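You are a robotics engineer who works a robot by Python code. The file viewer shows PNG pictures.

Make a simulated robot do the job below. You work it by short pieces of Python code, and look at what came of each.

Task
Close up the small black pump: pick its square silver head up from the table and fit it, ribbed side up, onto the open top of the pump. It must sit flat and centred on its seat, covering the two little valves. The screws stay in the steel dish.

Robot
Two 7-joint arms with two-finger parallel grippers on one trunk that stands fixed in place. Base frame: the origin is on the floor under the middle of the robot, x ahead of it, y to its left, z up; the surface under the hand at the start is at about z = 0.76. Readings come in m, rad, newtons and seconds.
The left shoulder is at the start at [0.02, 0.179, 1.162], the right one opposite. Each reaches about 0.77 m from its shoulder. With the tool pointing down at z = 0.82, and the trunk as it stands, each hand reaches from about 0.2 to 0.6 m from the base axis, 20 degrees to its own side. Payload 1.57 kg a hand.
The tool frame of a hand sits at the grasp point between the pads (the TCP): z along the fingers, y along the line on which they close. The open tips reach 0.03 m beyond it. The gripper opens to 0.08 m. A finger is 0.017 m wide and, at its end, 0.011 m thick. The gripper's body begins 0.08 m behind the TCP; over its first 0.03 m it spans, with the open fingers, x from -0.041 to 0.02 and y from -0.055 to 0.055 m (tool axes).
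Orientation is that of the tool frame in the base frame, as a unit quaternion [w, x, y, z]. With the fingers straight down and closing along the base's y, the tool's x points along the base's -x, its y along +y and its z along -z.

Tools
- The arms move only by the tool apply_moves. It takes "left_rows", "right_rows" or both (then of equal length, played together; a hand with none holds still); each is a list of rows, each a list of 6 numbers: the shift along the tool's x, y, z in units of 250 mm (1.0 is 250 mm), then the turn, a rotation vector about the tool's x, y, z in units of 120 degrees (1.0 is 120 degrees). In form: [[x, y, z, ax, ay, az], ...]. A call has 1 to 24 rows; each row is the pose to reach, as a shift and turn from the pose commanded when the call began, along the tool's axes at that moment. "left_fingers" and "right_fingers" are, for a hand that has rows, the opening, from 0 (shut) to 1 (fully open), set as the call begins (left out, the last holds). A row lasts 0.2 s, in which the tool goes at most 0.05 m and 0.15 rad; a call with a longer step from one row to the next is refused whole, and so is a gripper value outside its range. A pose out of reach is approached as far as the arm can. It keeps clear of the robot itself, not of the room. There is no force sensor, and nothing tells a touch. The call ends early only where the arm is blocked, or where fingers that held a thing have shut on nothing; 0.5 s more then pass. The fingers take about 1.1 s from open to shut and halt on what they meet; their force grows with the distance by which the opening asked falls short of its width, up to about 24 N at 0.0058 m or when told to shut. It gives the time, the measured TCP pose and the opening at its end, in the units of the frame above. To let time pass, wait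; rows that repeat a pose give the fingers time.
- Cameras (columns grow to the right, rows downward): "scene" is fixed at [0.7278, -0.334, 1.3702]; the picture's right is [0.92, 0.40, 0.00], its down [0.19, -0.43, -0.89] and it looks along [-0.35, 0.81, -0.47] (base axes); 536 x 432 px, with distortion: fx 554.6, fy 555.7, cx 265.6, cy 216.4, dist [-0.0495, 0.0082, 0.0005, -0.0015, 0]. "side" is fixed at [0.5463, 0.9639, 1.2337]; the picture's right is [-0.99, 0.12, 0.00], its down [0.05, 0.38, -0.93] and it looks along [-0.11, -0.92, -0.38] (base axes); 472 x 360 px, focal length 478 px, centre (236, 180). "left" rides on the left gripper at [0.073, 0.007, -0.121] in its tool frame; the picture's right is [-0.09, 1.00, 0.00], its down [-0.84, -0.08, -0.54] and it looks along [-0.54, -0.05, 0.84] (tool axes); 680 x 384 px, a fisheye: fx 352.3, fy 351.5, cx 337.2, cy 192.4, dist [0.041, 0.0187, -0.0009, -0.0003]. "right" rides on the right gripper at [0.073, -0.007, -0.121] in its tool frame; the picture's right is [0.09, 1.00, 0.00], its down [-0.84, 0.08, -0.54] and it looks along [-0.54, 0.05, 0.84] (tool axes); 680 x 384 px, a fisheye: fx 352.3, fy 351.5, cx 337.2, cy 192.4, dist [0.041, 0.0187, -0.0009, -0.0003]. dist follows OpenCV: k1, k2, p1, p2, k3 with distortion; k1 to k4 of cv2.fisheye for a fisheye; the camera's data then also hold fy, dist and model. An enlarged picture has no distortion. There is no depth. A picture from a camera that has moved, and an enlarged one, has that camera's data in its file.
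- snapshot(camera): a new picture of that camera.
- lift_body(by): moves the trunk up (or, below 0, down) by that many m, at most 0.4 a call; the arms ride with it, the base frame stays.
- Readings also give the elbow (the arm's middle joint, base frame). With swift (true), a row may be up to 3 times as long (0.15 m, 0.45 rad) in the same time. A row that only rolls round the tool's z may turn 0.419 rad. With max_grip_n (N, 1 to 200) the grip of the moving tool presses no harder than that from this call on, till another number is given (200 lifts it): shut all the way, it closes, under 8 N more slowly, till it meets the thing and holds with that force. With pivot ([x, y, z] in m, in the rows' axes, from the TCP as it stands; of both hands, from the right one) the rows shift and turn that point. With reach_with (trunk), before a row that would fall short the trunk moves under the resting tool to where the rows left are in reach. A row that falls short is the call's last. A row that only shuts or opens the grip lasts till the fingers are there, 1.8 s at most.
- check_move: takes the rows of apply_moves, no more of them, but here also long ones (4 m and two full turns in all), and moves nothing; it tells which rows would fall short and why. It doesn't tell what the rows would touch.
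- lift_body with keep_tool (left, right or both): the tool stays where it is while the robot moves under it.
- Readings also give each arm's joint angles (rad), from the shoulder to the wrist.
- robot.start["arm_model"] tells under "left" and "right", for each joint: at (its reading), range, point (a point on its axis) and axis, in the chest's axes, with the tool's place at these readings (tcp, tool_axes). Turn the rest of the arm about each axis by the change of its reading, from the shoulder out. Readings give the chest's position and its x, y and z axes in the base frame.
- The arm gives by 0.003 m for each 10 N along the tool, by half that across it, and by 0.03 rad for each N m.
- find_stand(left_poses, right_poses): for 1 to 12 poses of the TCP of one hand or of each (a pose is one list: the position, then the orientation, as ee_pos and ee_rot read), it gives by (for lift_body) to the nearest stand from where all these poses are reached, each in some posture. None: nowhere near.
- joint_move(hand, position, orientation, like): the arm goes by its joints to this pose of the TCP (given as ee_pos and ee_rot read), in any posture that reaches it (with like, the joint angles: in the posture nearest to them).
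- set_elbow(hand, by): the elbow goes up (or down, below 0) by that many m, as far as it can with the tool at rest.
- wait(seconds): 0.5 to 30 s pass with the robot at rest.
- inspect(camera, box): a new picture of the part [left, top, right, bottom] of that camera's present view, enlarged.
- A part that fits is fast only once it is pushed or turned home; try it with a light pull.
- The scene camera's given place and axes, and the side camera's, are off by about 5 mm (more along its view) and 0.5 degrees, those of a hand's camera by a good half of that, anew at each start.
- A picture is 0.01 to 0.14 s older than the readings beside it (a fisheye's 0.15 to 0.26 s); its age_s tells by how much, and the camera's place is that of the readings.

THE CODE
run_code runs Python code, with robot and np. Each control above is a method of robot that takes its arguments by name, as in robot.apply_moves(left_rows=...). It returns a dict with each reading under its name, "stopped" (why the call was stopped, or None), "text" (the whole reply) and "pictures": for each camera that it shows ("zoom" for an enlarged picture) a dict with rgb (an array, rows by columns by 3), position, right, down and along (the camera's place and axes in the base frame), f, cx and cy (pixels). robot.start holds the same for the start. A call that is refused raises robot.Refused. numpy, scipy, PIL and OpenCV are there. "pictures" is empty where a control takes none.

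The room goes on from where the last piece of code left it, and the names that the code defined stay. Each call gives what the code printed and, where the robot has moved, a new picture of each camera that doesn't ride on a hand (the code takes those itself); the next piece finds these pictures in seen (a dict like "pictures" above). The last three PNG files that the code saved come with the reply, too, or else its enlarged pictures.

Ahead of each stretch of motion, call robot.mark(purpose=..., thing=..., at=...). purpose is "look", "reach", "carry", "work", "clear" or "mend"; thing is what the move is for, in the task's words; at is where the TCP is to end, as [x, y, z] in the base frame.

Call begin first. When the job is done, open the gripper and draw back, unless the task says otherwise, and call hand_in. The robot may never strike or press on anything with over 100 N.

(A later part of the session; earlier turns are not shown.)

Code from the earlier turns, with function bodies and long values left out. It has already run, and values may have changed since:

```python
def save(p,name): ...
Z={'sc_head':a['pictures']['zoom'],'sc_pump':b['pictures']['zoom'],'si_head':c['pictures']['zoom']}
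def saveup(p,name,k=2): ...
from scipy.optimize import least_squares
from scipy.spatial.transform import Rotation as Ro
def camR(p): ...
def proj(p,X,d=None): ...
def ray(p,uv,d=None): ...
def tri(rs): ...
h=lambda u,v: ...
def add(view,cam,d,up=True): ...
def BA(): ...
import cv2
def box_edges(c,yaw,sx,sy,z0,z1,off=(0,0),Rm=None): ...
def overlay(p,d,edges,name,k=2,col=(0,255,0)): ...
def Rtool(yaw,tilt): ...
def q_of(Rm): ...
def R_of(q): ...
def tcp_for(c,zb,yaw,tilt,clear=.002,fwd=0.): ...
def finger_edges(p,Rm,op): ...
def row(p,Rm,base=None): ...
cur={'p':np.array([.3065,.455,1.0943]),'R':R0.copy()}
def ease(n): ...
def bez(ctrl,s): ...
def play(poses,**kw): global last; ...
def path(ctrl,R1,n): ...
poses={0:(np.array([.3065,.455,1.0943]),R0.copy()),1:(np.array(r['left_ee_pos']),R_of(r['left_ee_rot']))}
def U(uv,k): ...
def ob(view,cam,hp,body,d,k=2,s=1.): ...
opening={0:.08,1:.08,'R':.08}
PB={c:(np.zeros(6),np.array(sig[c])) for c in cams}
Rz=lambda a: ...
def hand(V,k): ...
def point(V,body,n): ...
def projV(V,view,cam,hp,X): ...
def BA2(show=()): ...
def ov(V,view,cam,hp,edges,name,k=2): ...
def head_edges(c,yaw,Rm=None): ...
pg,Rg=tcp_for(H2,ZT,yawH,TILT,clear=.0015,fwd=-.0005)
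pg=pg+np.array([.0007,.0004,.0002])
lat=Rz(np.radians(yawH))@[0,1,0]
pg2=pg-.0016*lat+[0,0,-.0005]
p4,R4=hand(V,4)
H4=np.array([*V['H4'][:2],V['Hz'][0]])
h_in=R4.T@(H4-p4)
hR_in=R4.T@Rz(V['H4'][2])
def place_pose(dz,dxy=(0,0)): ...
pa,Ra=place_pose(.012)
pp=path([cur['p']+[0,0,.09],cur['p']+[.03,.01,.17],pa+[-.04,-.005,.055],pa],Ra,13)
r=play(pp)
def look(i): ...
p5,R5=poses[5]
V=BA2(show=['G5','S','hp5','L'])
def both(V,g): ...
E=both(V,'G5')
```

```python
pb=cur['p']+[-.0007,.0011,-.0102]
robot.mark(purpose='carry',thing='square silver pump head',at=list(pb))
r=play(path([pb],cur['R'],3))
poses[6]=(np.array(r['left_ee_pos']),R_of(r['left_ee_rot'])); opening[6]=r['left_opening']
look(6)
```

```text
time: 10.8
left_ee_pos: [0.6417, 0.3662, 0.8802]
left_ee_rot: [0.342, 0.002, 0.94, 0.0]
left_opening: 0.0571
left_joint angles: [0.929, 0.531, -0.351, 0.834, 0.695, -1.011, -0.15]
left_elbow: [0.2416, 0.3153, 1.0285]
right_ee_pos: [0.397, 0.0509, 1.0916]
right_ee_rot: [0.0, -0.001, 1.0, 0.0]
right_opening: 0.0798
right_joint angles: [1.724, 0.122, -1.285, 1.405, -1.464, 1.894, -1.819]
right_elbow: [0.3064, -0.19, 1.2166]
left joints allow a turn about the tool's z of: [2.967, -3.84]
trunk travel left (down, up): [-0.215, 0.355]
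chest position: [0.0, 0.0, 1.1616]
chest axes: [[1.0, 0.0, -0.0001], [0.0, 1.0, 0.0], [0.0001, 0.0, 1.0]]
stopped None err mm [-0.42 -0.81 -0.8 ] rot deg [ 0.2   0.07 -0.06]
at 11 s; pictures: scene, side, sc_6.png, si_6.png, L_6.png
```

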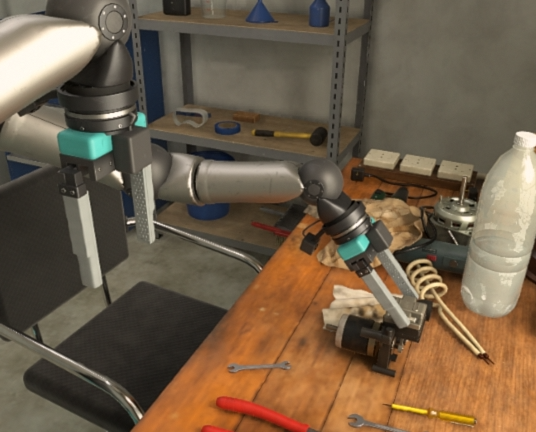

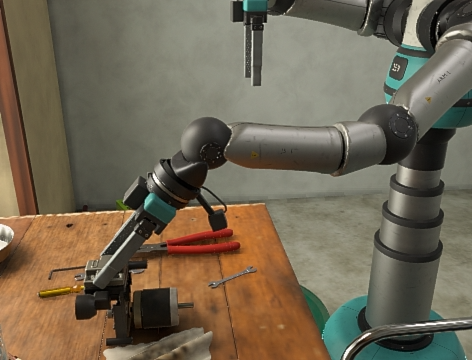

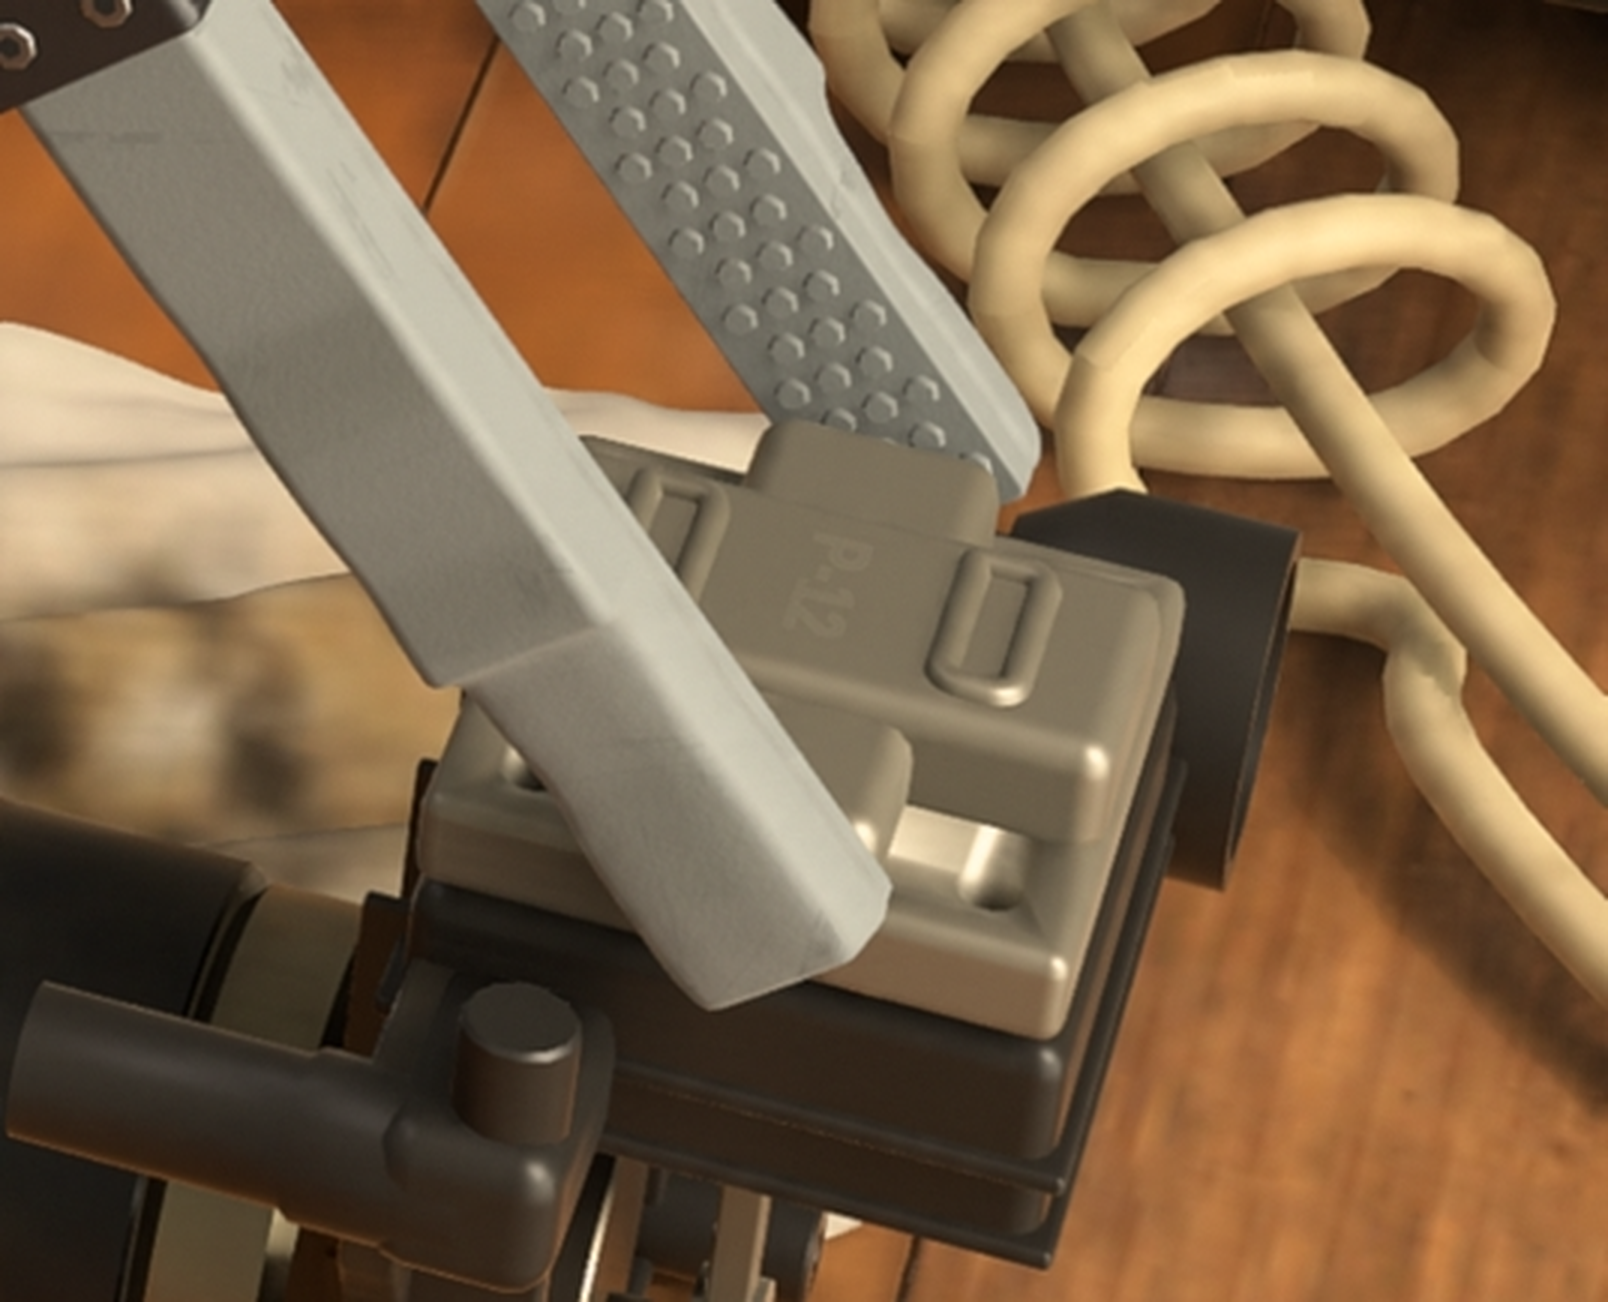

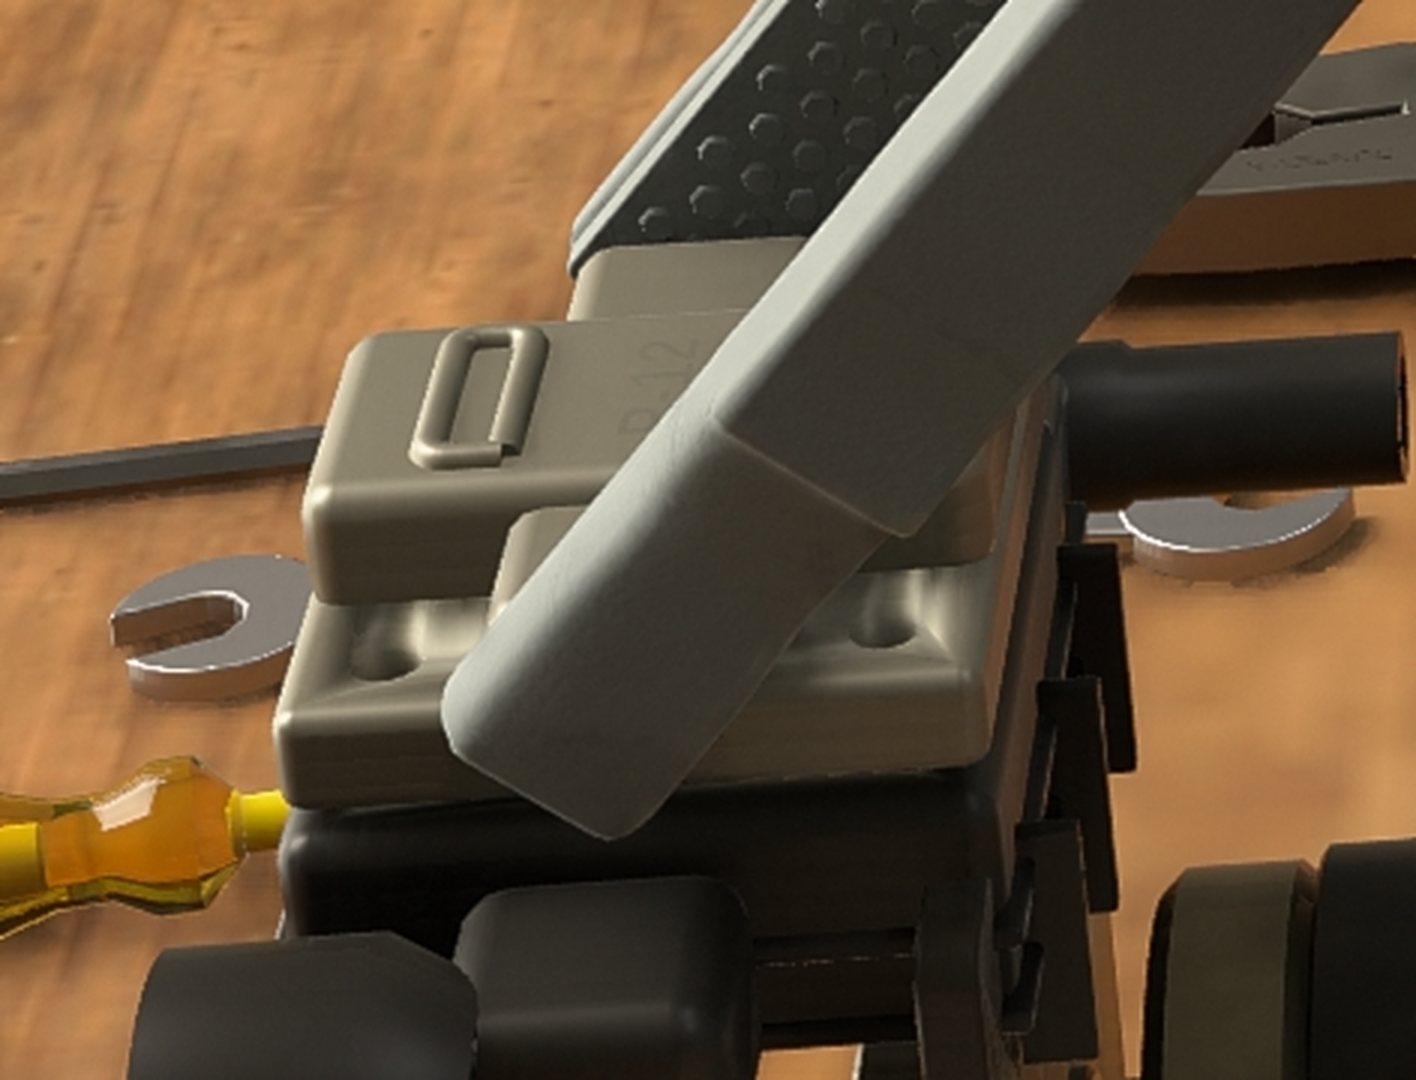

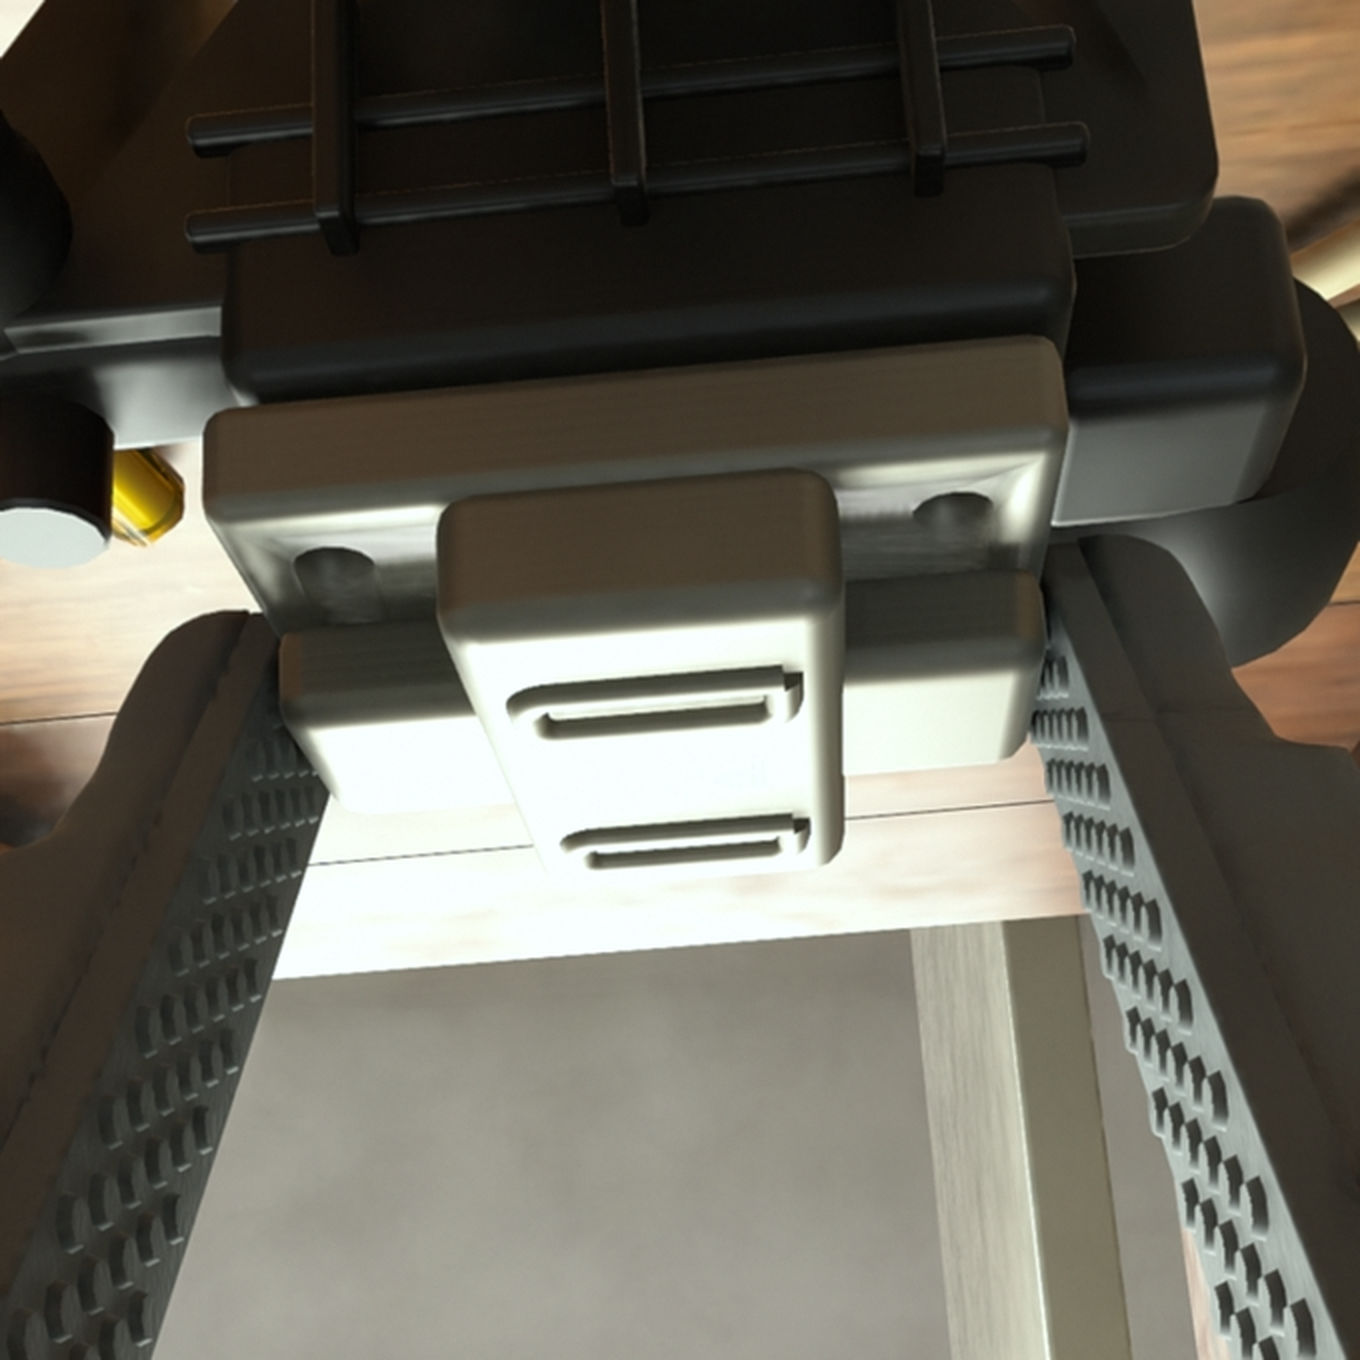

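```python
def track(v0,v1,uv,k,hw=12,sr=90):
    u,v=U(uv,k); g0=cv2.cvtColor(Z[v0]['rgb'],cv2.COLOR_RGB2GRAY).astype(np.float32); g1=cv2.cvtColor(Z[v1]['rgb'],cv2.COLOR_RGB2GRAY).astype(np.float32)
    T=cv2.getRectSubPix(g0,(2*hw+1,)*2,(float(u),float(v))); W=cv2.getRectSubPix(g1,(2*(hw+sr)+1,)*2,(float(u),float(v)))
    m=cv2.matchTemplate(W,T,cv2.TM_CCOEFF_NORMED); j,i=np.unravel_index(m.argmax(),m.shape)
    dx=(m[j,i-1]-m[j,i+1])/(2*(m[j,i-1]-2*m[j,i]+m[j,i+1])); dy=(m[j-1,i]-m[j+1,i])/(2*(m[j-1,i]-2*m[j,i]+m[j+1,i]))
    return np.array([i+dx-sr,j+dy-sr]),m.max()
def offset(i):
    G=V['G5'][:3]; X=G+[.0125,0,.011]
    a,qa=track('sc_5','sc_%d'%i,(1030,535),3,28,60); b,qb=track('si_5','si_%d'%i,(445,295),3,24,60)
    def f(d): return np.concatenate([proj(Z['sc_5'],X+d,V['sc'])-proj(Z['sc_5'],X,V['sc'])-a,proj(Z['si_5'],X+d,V['si'])-proj(Z['si_5'],X,V['si'])-b])
    s=least_squares(f,np.zeros(3),x_scale=1e-3)
    print('head-seat mm',((G+s.x-V['S'][:3]-[0,0,.009])*1e3).round(2),'res',s.fun.round(2),qa,qb,'pump shift px',track('sc_5','sc_%d'%i,(480,1130),3,30,10)[0].round(2),track('si_5','si_%d'%i,(1300,880),3,25,10)[0].round(2))
offset(6)
```

```text
head-seat mm [-0.78 -1.73  1.31] res [ 0.02  0.    0.02 -0.  ] 0.6783755 0.9830182 pump shift px [-0.03 -0.01] [ 0. -0.]
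at 11 s; pictures: none, as the robot has not moved
```

```python
pc=cur['p']+[.0007,.0016,-.0010]
robot.mark(purpose='carry',thing='square silver pump head',at=list(pc))
r=play([(pc+[0,0,.0007],cur['R']),(pc,cur['R'])])
look(7); offset(7)
```

```text
time: 11.3
left_ee_pos: [0.6425, 0.368, 0.8805]
left_ee_rot: [0.343, 0.003, 0.939, -0.001]
left_opening: 0.0571
left_joint angles: [0.935, 0.529, -0.349, 0.813, 0.7, -1.004, -0.164]
left_elbow: [0.2427, 0.3177, 1.0323]
right_ee_pos: [0.397, 0.0509, 1.0916]
right_ee_rot: [0.0, -0.001, 1.0, 0.0]
right_opening: 0.0798
right_joint angles: [1.724, 0.122, -1.285, 1.405, -1.464, 1.894, -1.819]
right_elbow: [0.3064, -0.19, 1.2166]
left joints allow a turn about the tool's z of: [2.967, -3.84]
trunk travel left (down, up): [-0.215, 0.355]
chest position: [0.0, 0.0001, 1.1616]
chest axes: [[1.0, 0.0, -0.0001], [0.0, 1.0, 0.0], [0.0001, 0.0, 1.0]]
stopped None err mm [-0.32 -0.61  0.5 ] rot deg [ 0.13 -0.07 -0.21]
head-seat mm [-0.09  1.04  0.39] res [-0.04 -0.   -0.04  0.  ] 0.6545352 0.9702299 pump shift px [-0.01 -0.01] [-0. -0.]
at 11 s; pictures: scene, side, sc_7.png, si_7.png, L_7.png
```

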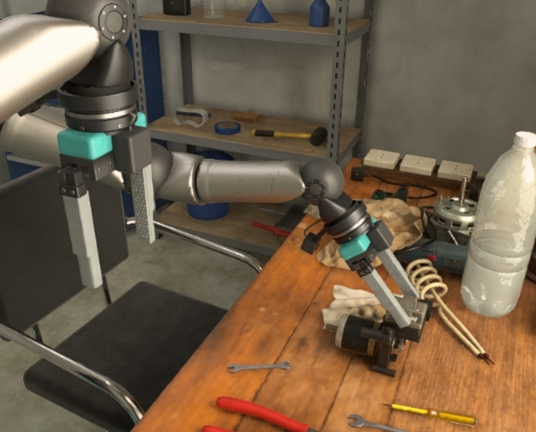

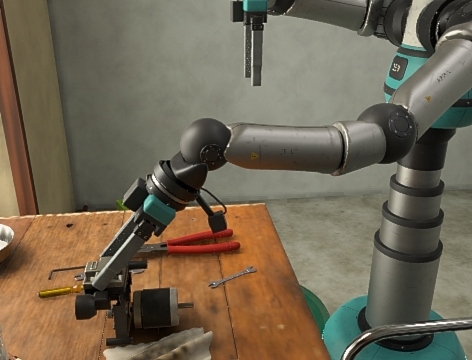

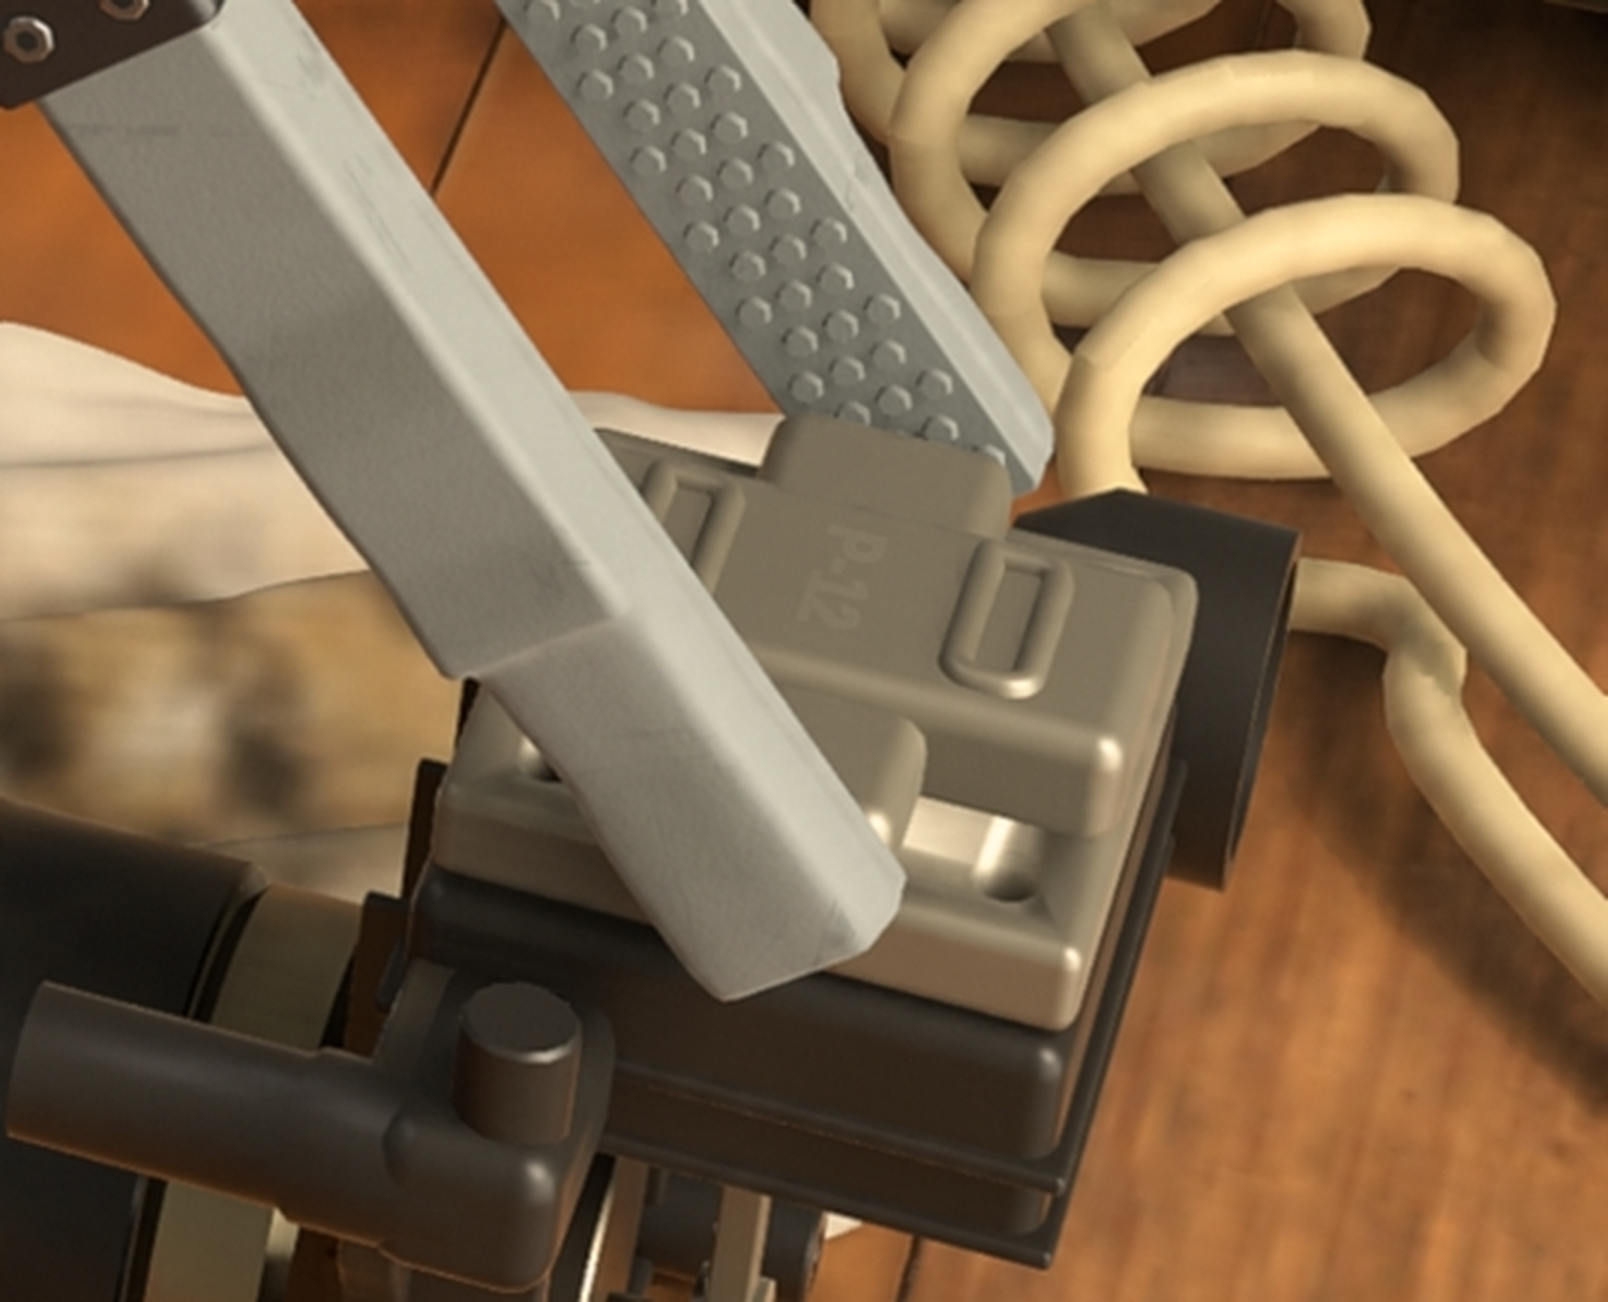

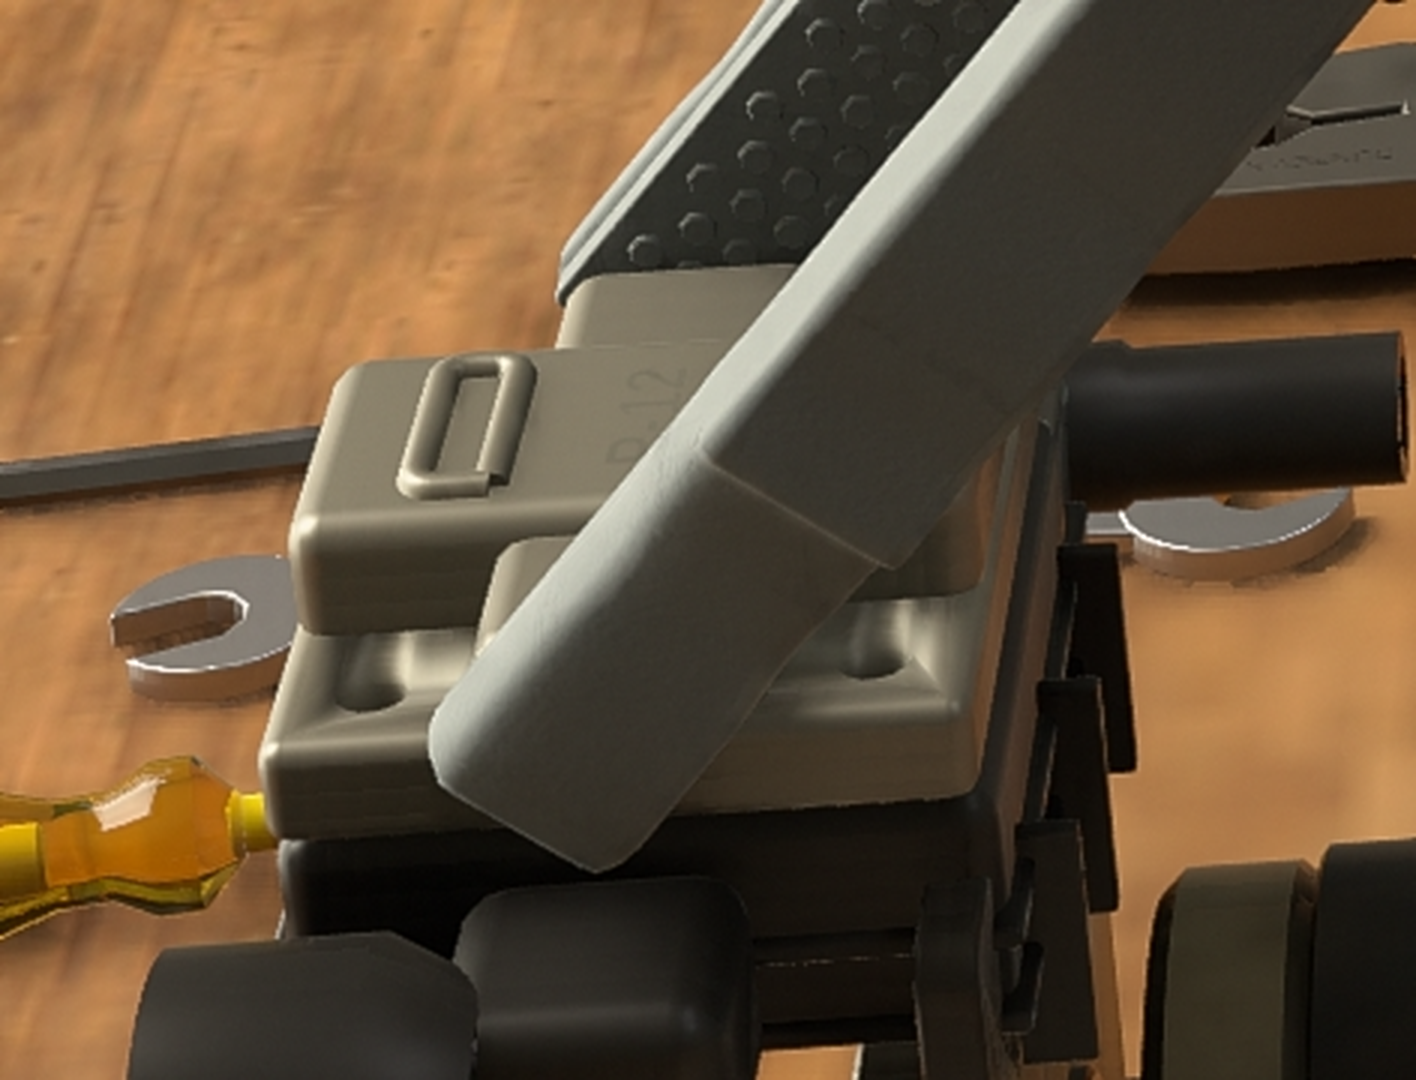

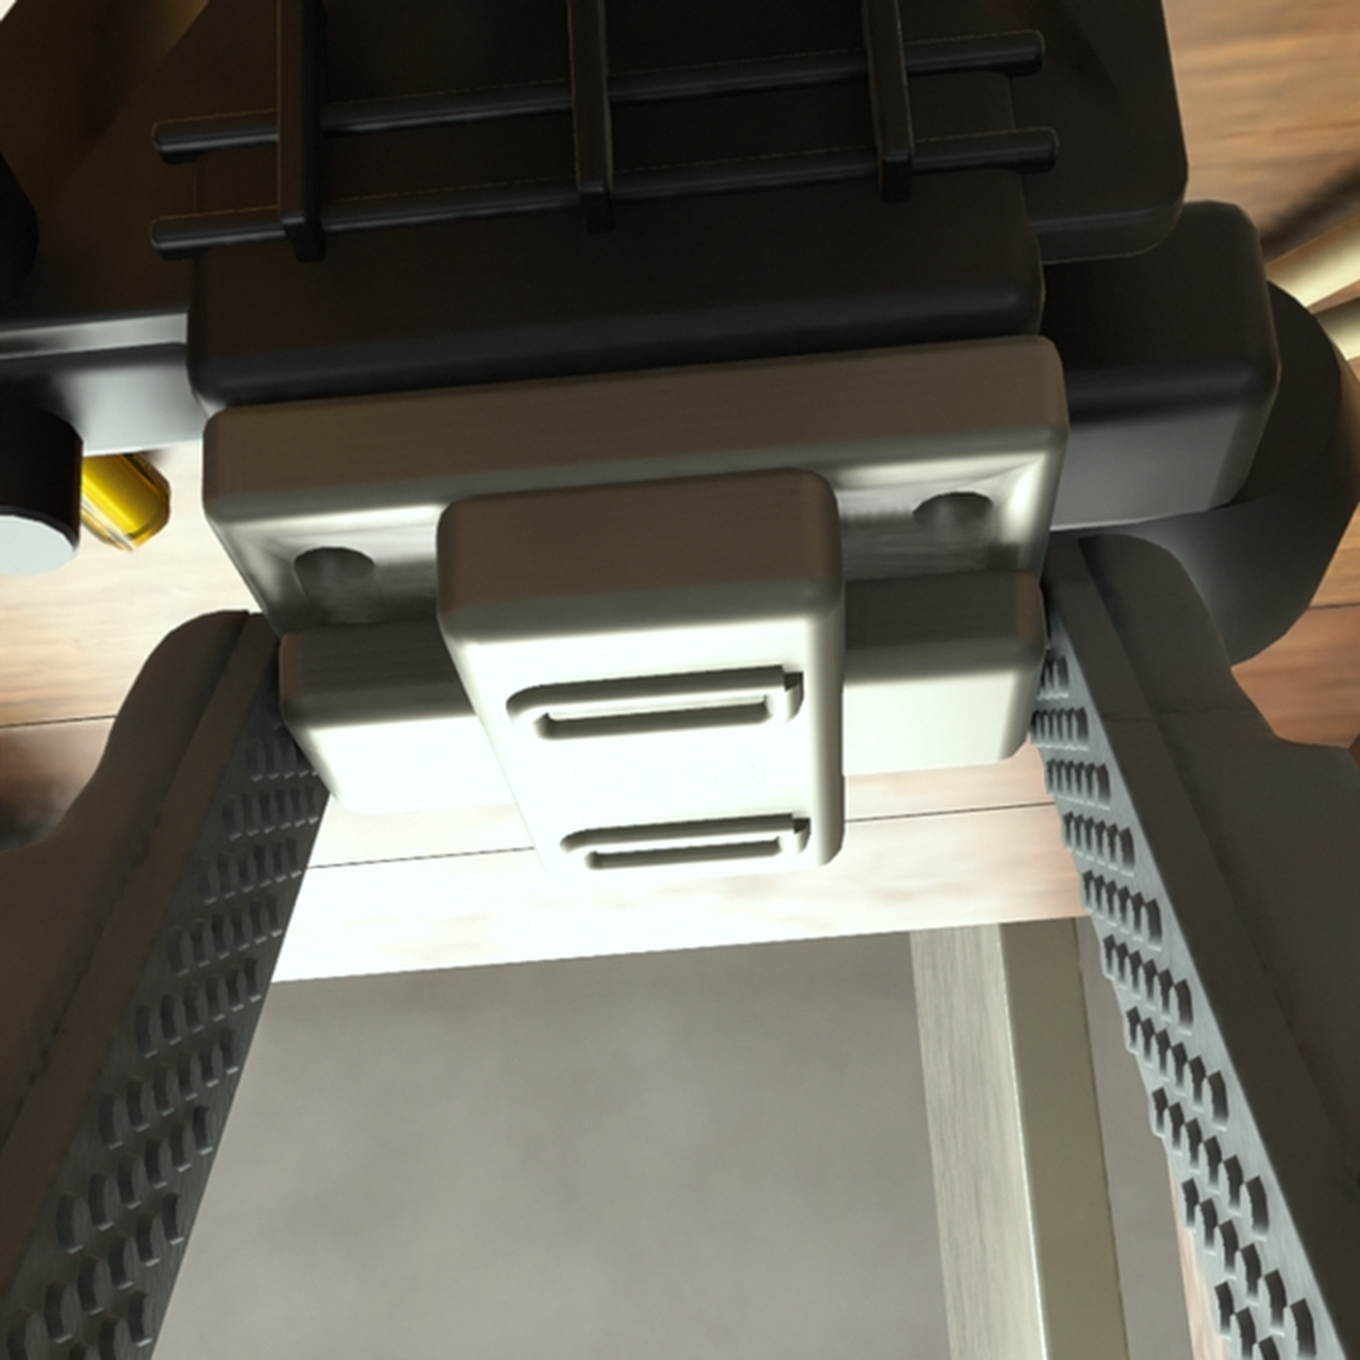

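```python
pd=cur['p']+[0,-.0007,-.0022]
robot.mark(purpose='work',thing='square silver pump head',at=list(pd))
r=play([(pd+[0,0,.002],cur['R']),(pd+[0,0,.001],cur['R']),(pd,cur['R'])])
look(8); offset(8)
```

```text
time: 12.0
left_ee_pos: [0.6427, 0.368, 0.88]
left_ee_rot: [0.343, 0.003, 0.939, -0.001]
left_opening: 0.0571
left_joint angles: [0.937, 0.527, -0.349, 0.808, 0.702, -0.998, -0.168]
left_elbow: [0.2412, 0.3173, 1.0302]
right_ee_pos: [0.3968, 0.0508, 1.0916]
right_ee_rot: [0.0, -0.001, 1.0, 0.0]
right_opening: 0.0798
right_joint angles: [1.724, 0.122, -1.285, 1.405, -1.464, 1.894, -1.819]
right_elbow: [0.3064, -0.19, 1.2166]
left joints allow a turn about the tool's z of: [2.967, -3.84]
trunk travel left (down, up): [-0.215, 0.355]
chest position: [-0.0002, 0.0, 1.1616]
chest axes: [[1.0, 0.0, 0.0001], [0.0, 1.0, 0.0], [-0.0001, 0.0, 1.0]]
stopped None err mm [-0.12  0.09  2.2 ] rot deg [ 0.13 -0.07 -0.21]
head-seat mm [0.37 0.93 0.07] res [ 0.04  0.    0.04 -0.  ] 0.64922464 0.972299 pump shift px [-0.    0.01] [-0.01 -0.01]
at 12 s; pictures: scene, side, sc_8.png, si_8.png, L_8.png
```

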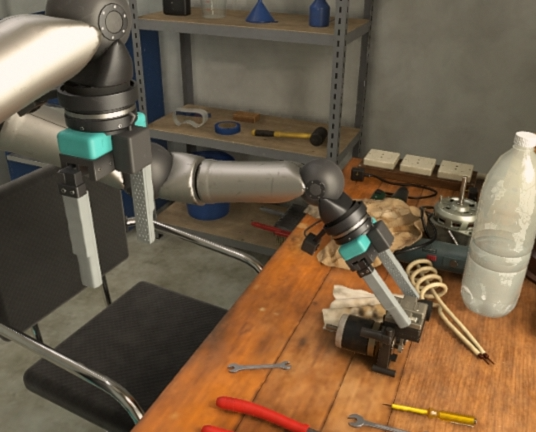

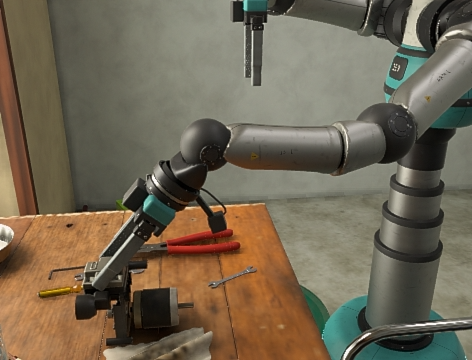

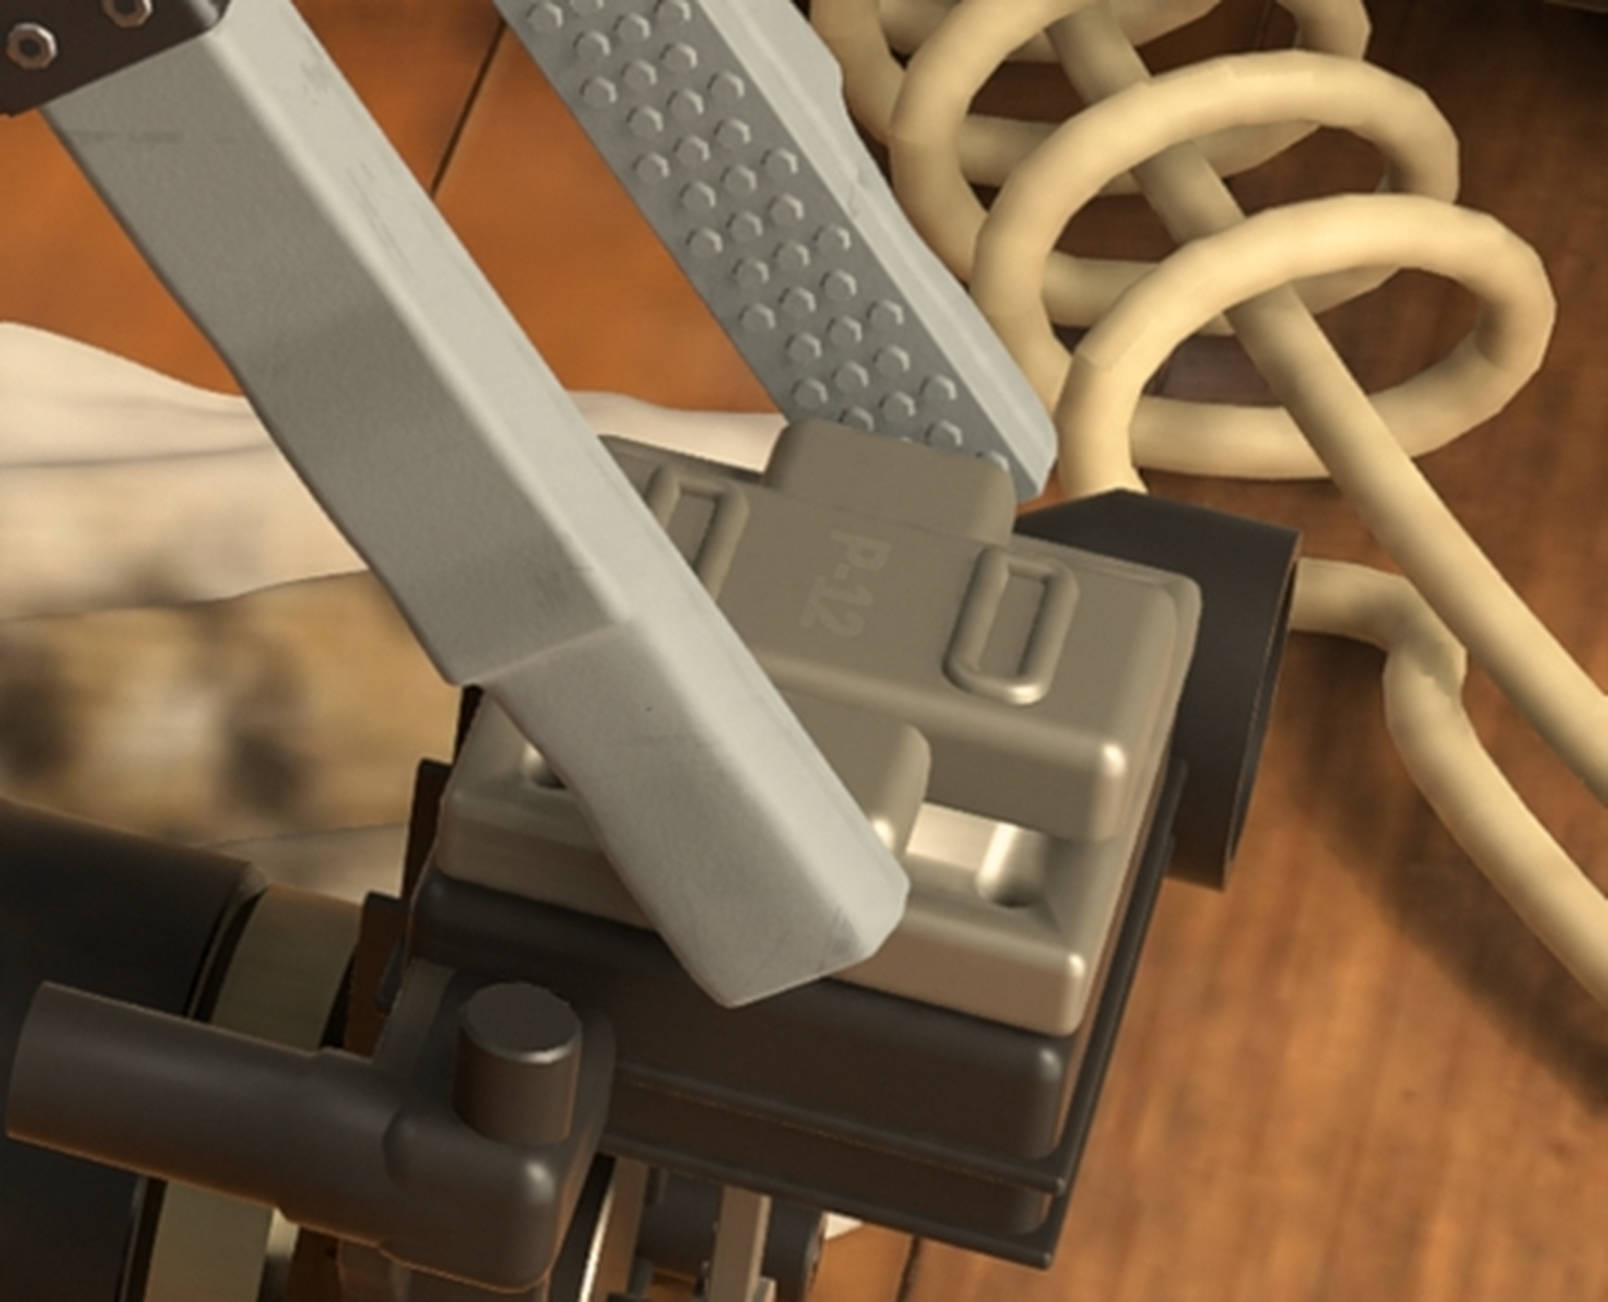

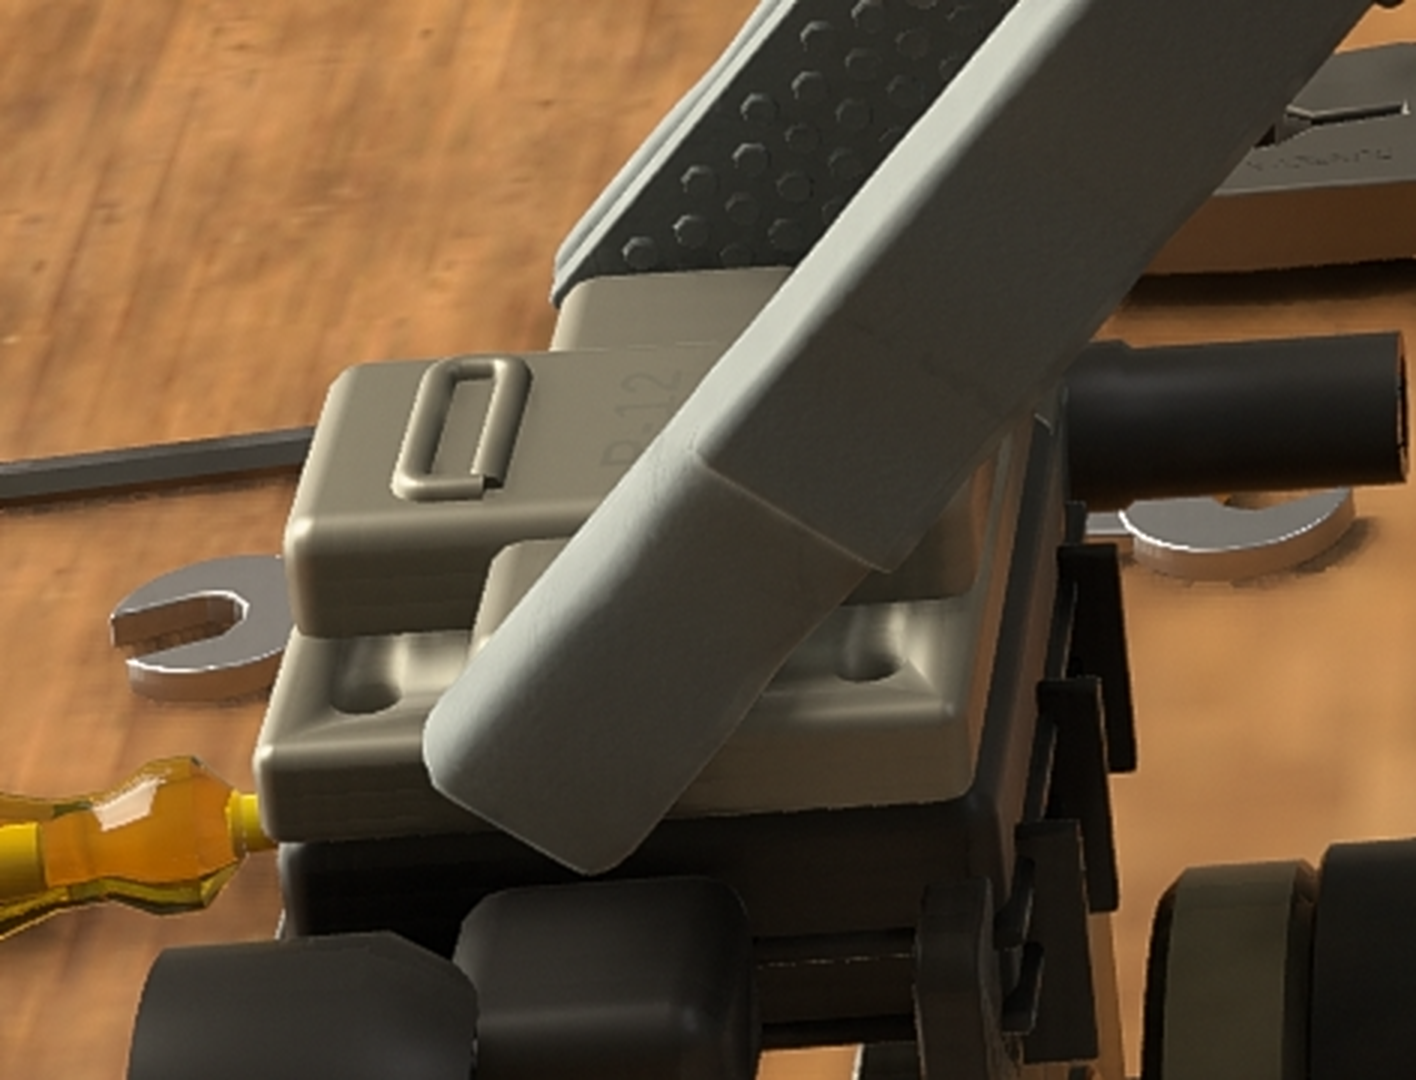

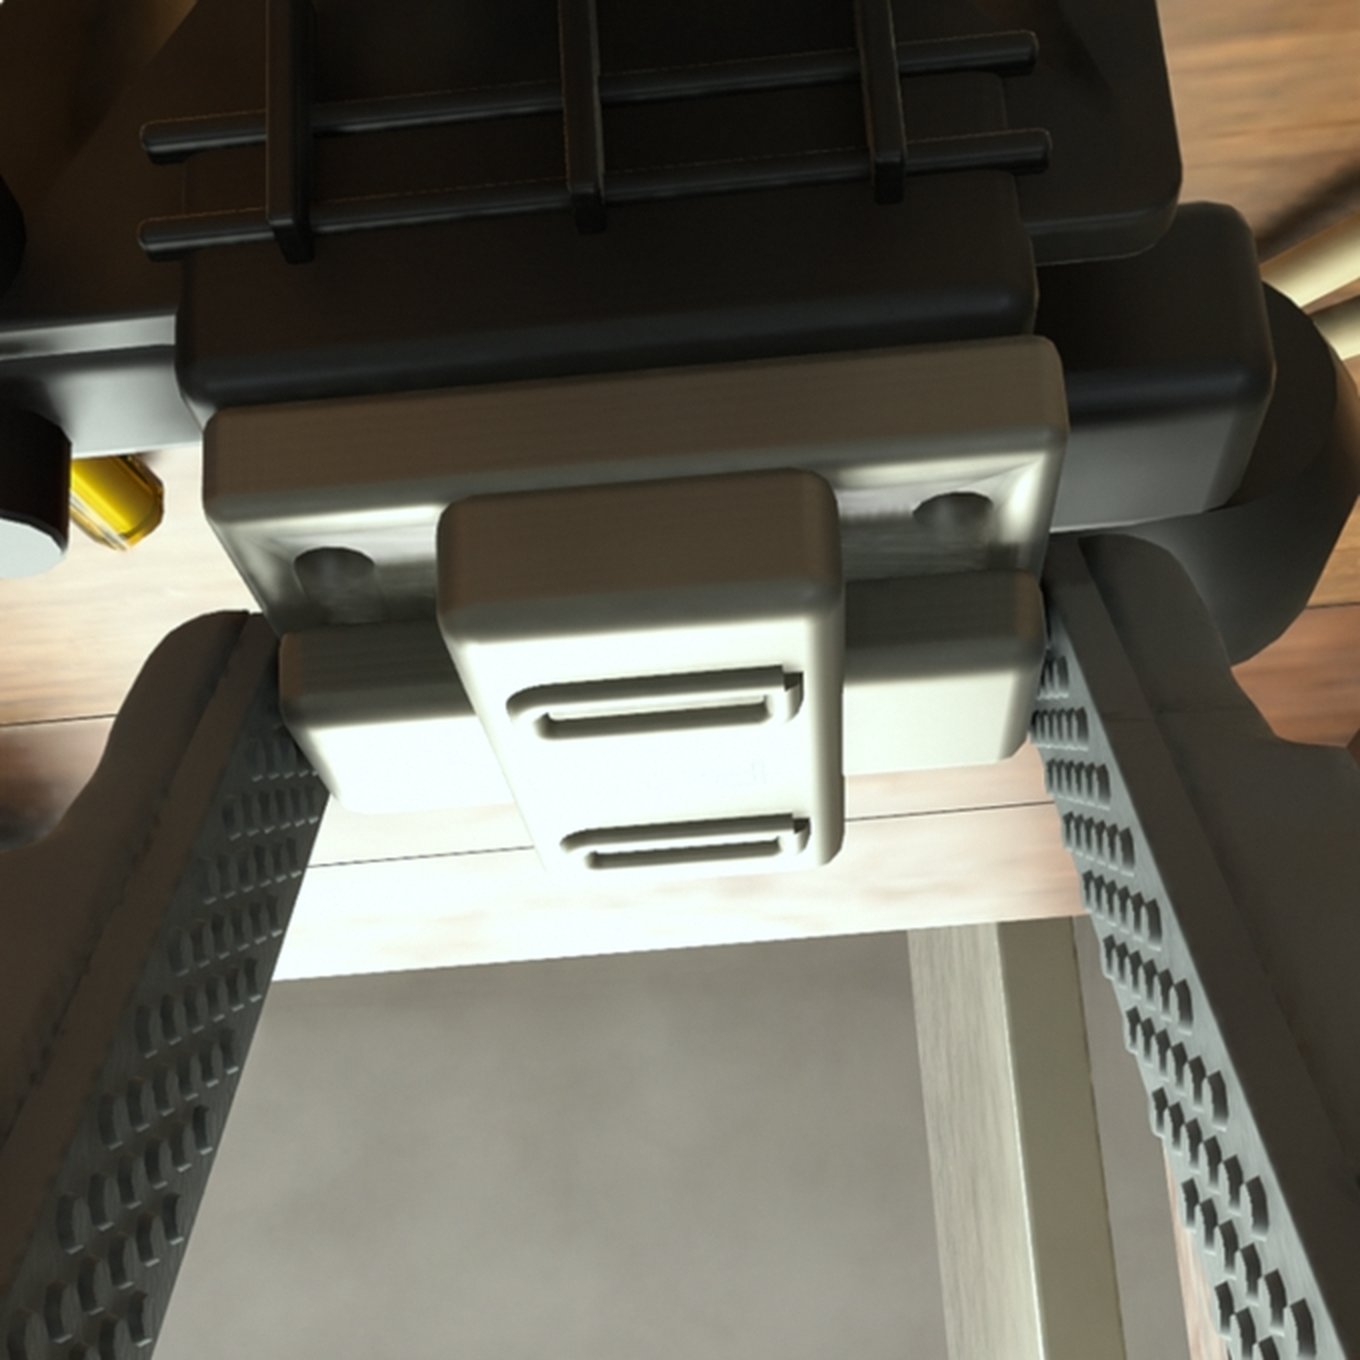

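```python
pe=cur['p']+[-.0005,-.0011,.0018]
robot.mark(purpose='work',thing='square silver pump head',at=list(pe))
r=play([(pe+[.0002,.0005,0],cur['R']),(pe,cur['R'])])
look(9); offset(9)
```

```text
time: 12.5
left_ee_pos: [0.6426, 0.3662, 0.8802]
left_ee_rot: [0.343, 0.003, 0.939, -0.001]
left_opening: 0.0571
left_joint angles: [0.93, 0.527, -0.349, 0.822, 0.696, -1.004, -0.157]
left_elbow: [0.242, 0.3144, 1.0289]
right_ee_pos: [0.3969, 0.0508, 1.0915]
right_ee_rot: [0.0, -0.001, 1.0, 0.0]
right_opening: 0.0798
right_joint angles: [1.723, 0.122, -1.285, 1.405, -1.464, 1.894, -1.819]
right_elbow: [0.3064, -0.19, 1.2166]
left joints allow a turn about the tool's z of: [2.967, -3.84]
trunk travel left (down, up): [-0.215, 0.355]
chest position: [-0.0001, 0.0, 1.1616]
chest axes: [[1.0, 0.0, 0.0], [0.0, 1.0, 0.0], [0.0, 0.0, 1.0]]
stopped None err mm [ 0.28 -0.61  0.6 ] rot deg [ 0.13 -0.07 -0.21]
head-seat mm [-0.1  -0.63  0.06] res [-0.03 -0.   -0.03  0.  ] 0.6848178 0.97714585 pump shift px [-0.01  0.02] [-0. -0.]
at 13 s; pictures: scene, side, sc_9.png, si_9.png, L_9.png
```

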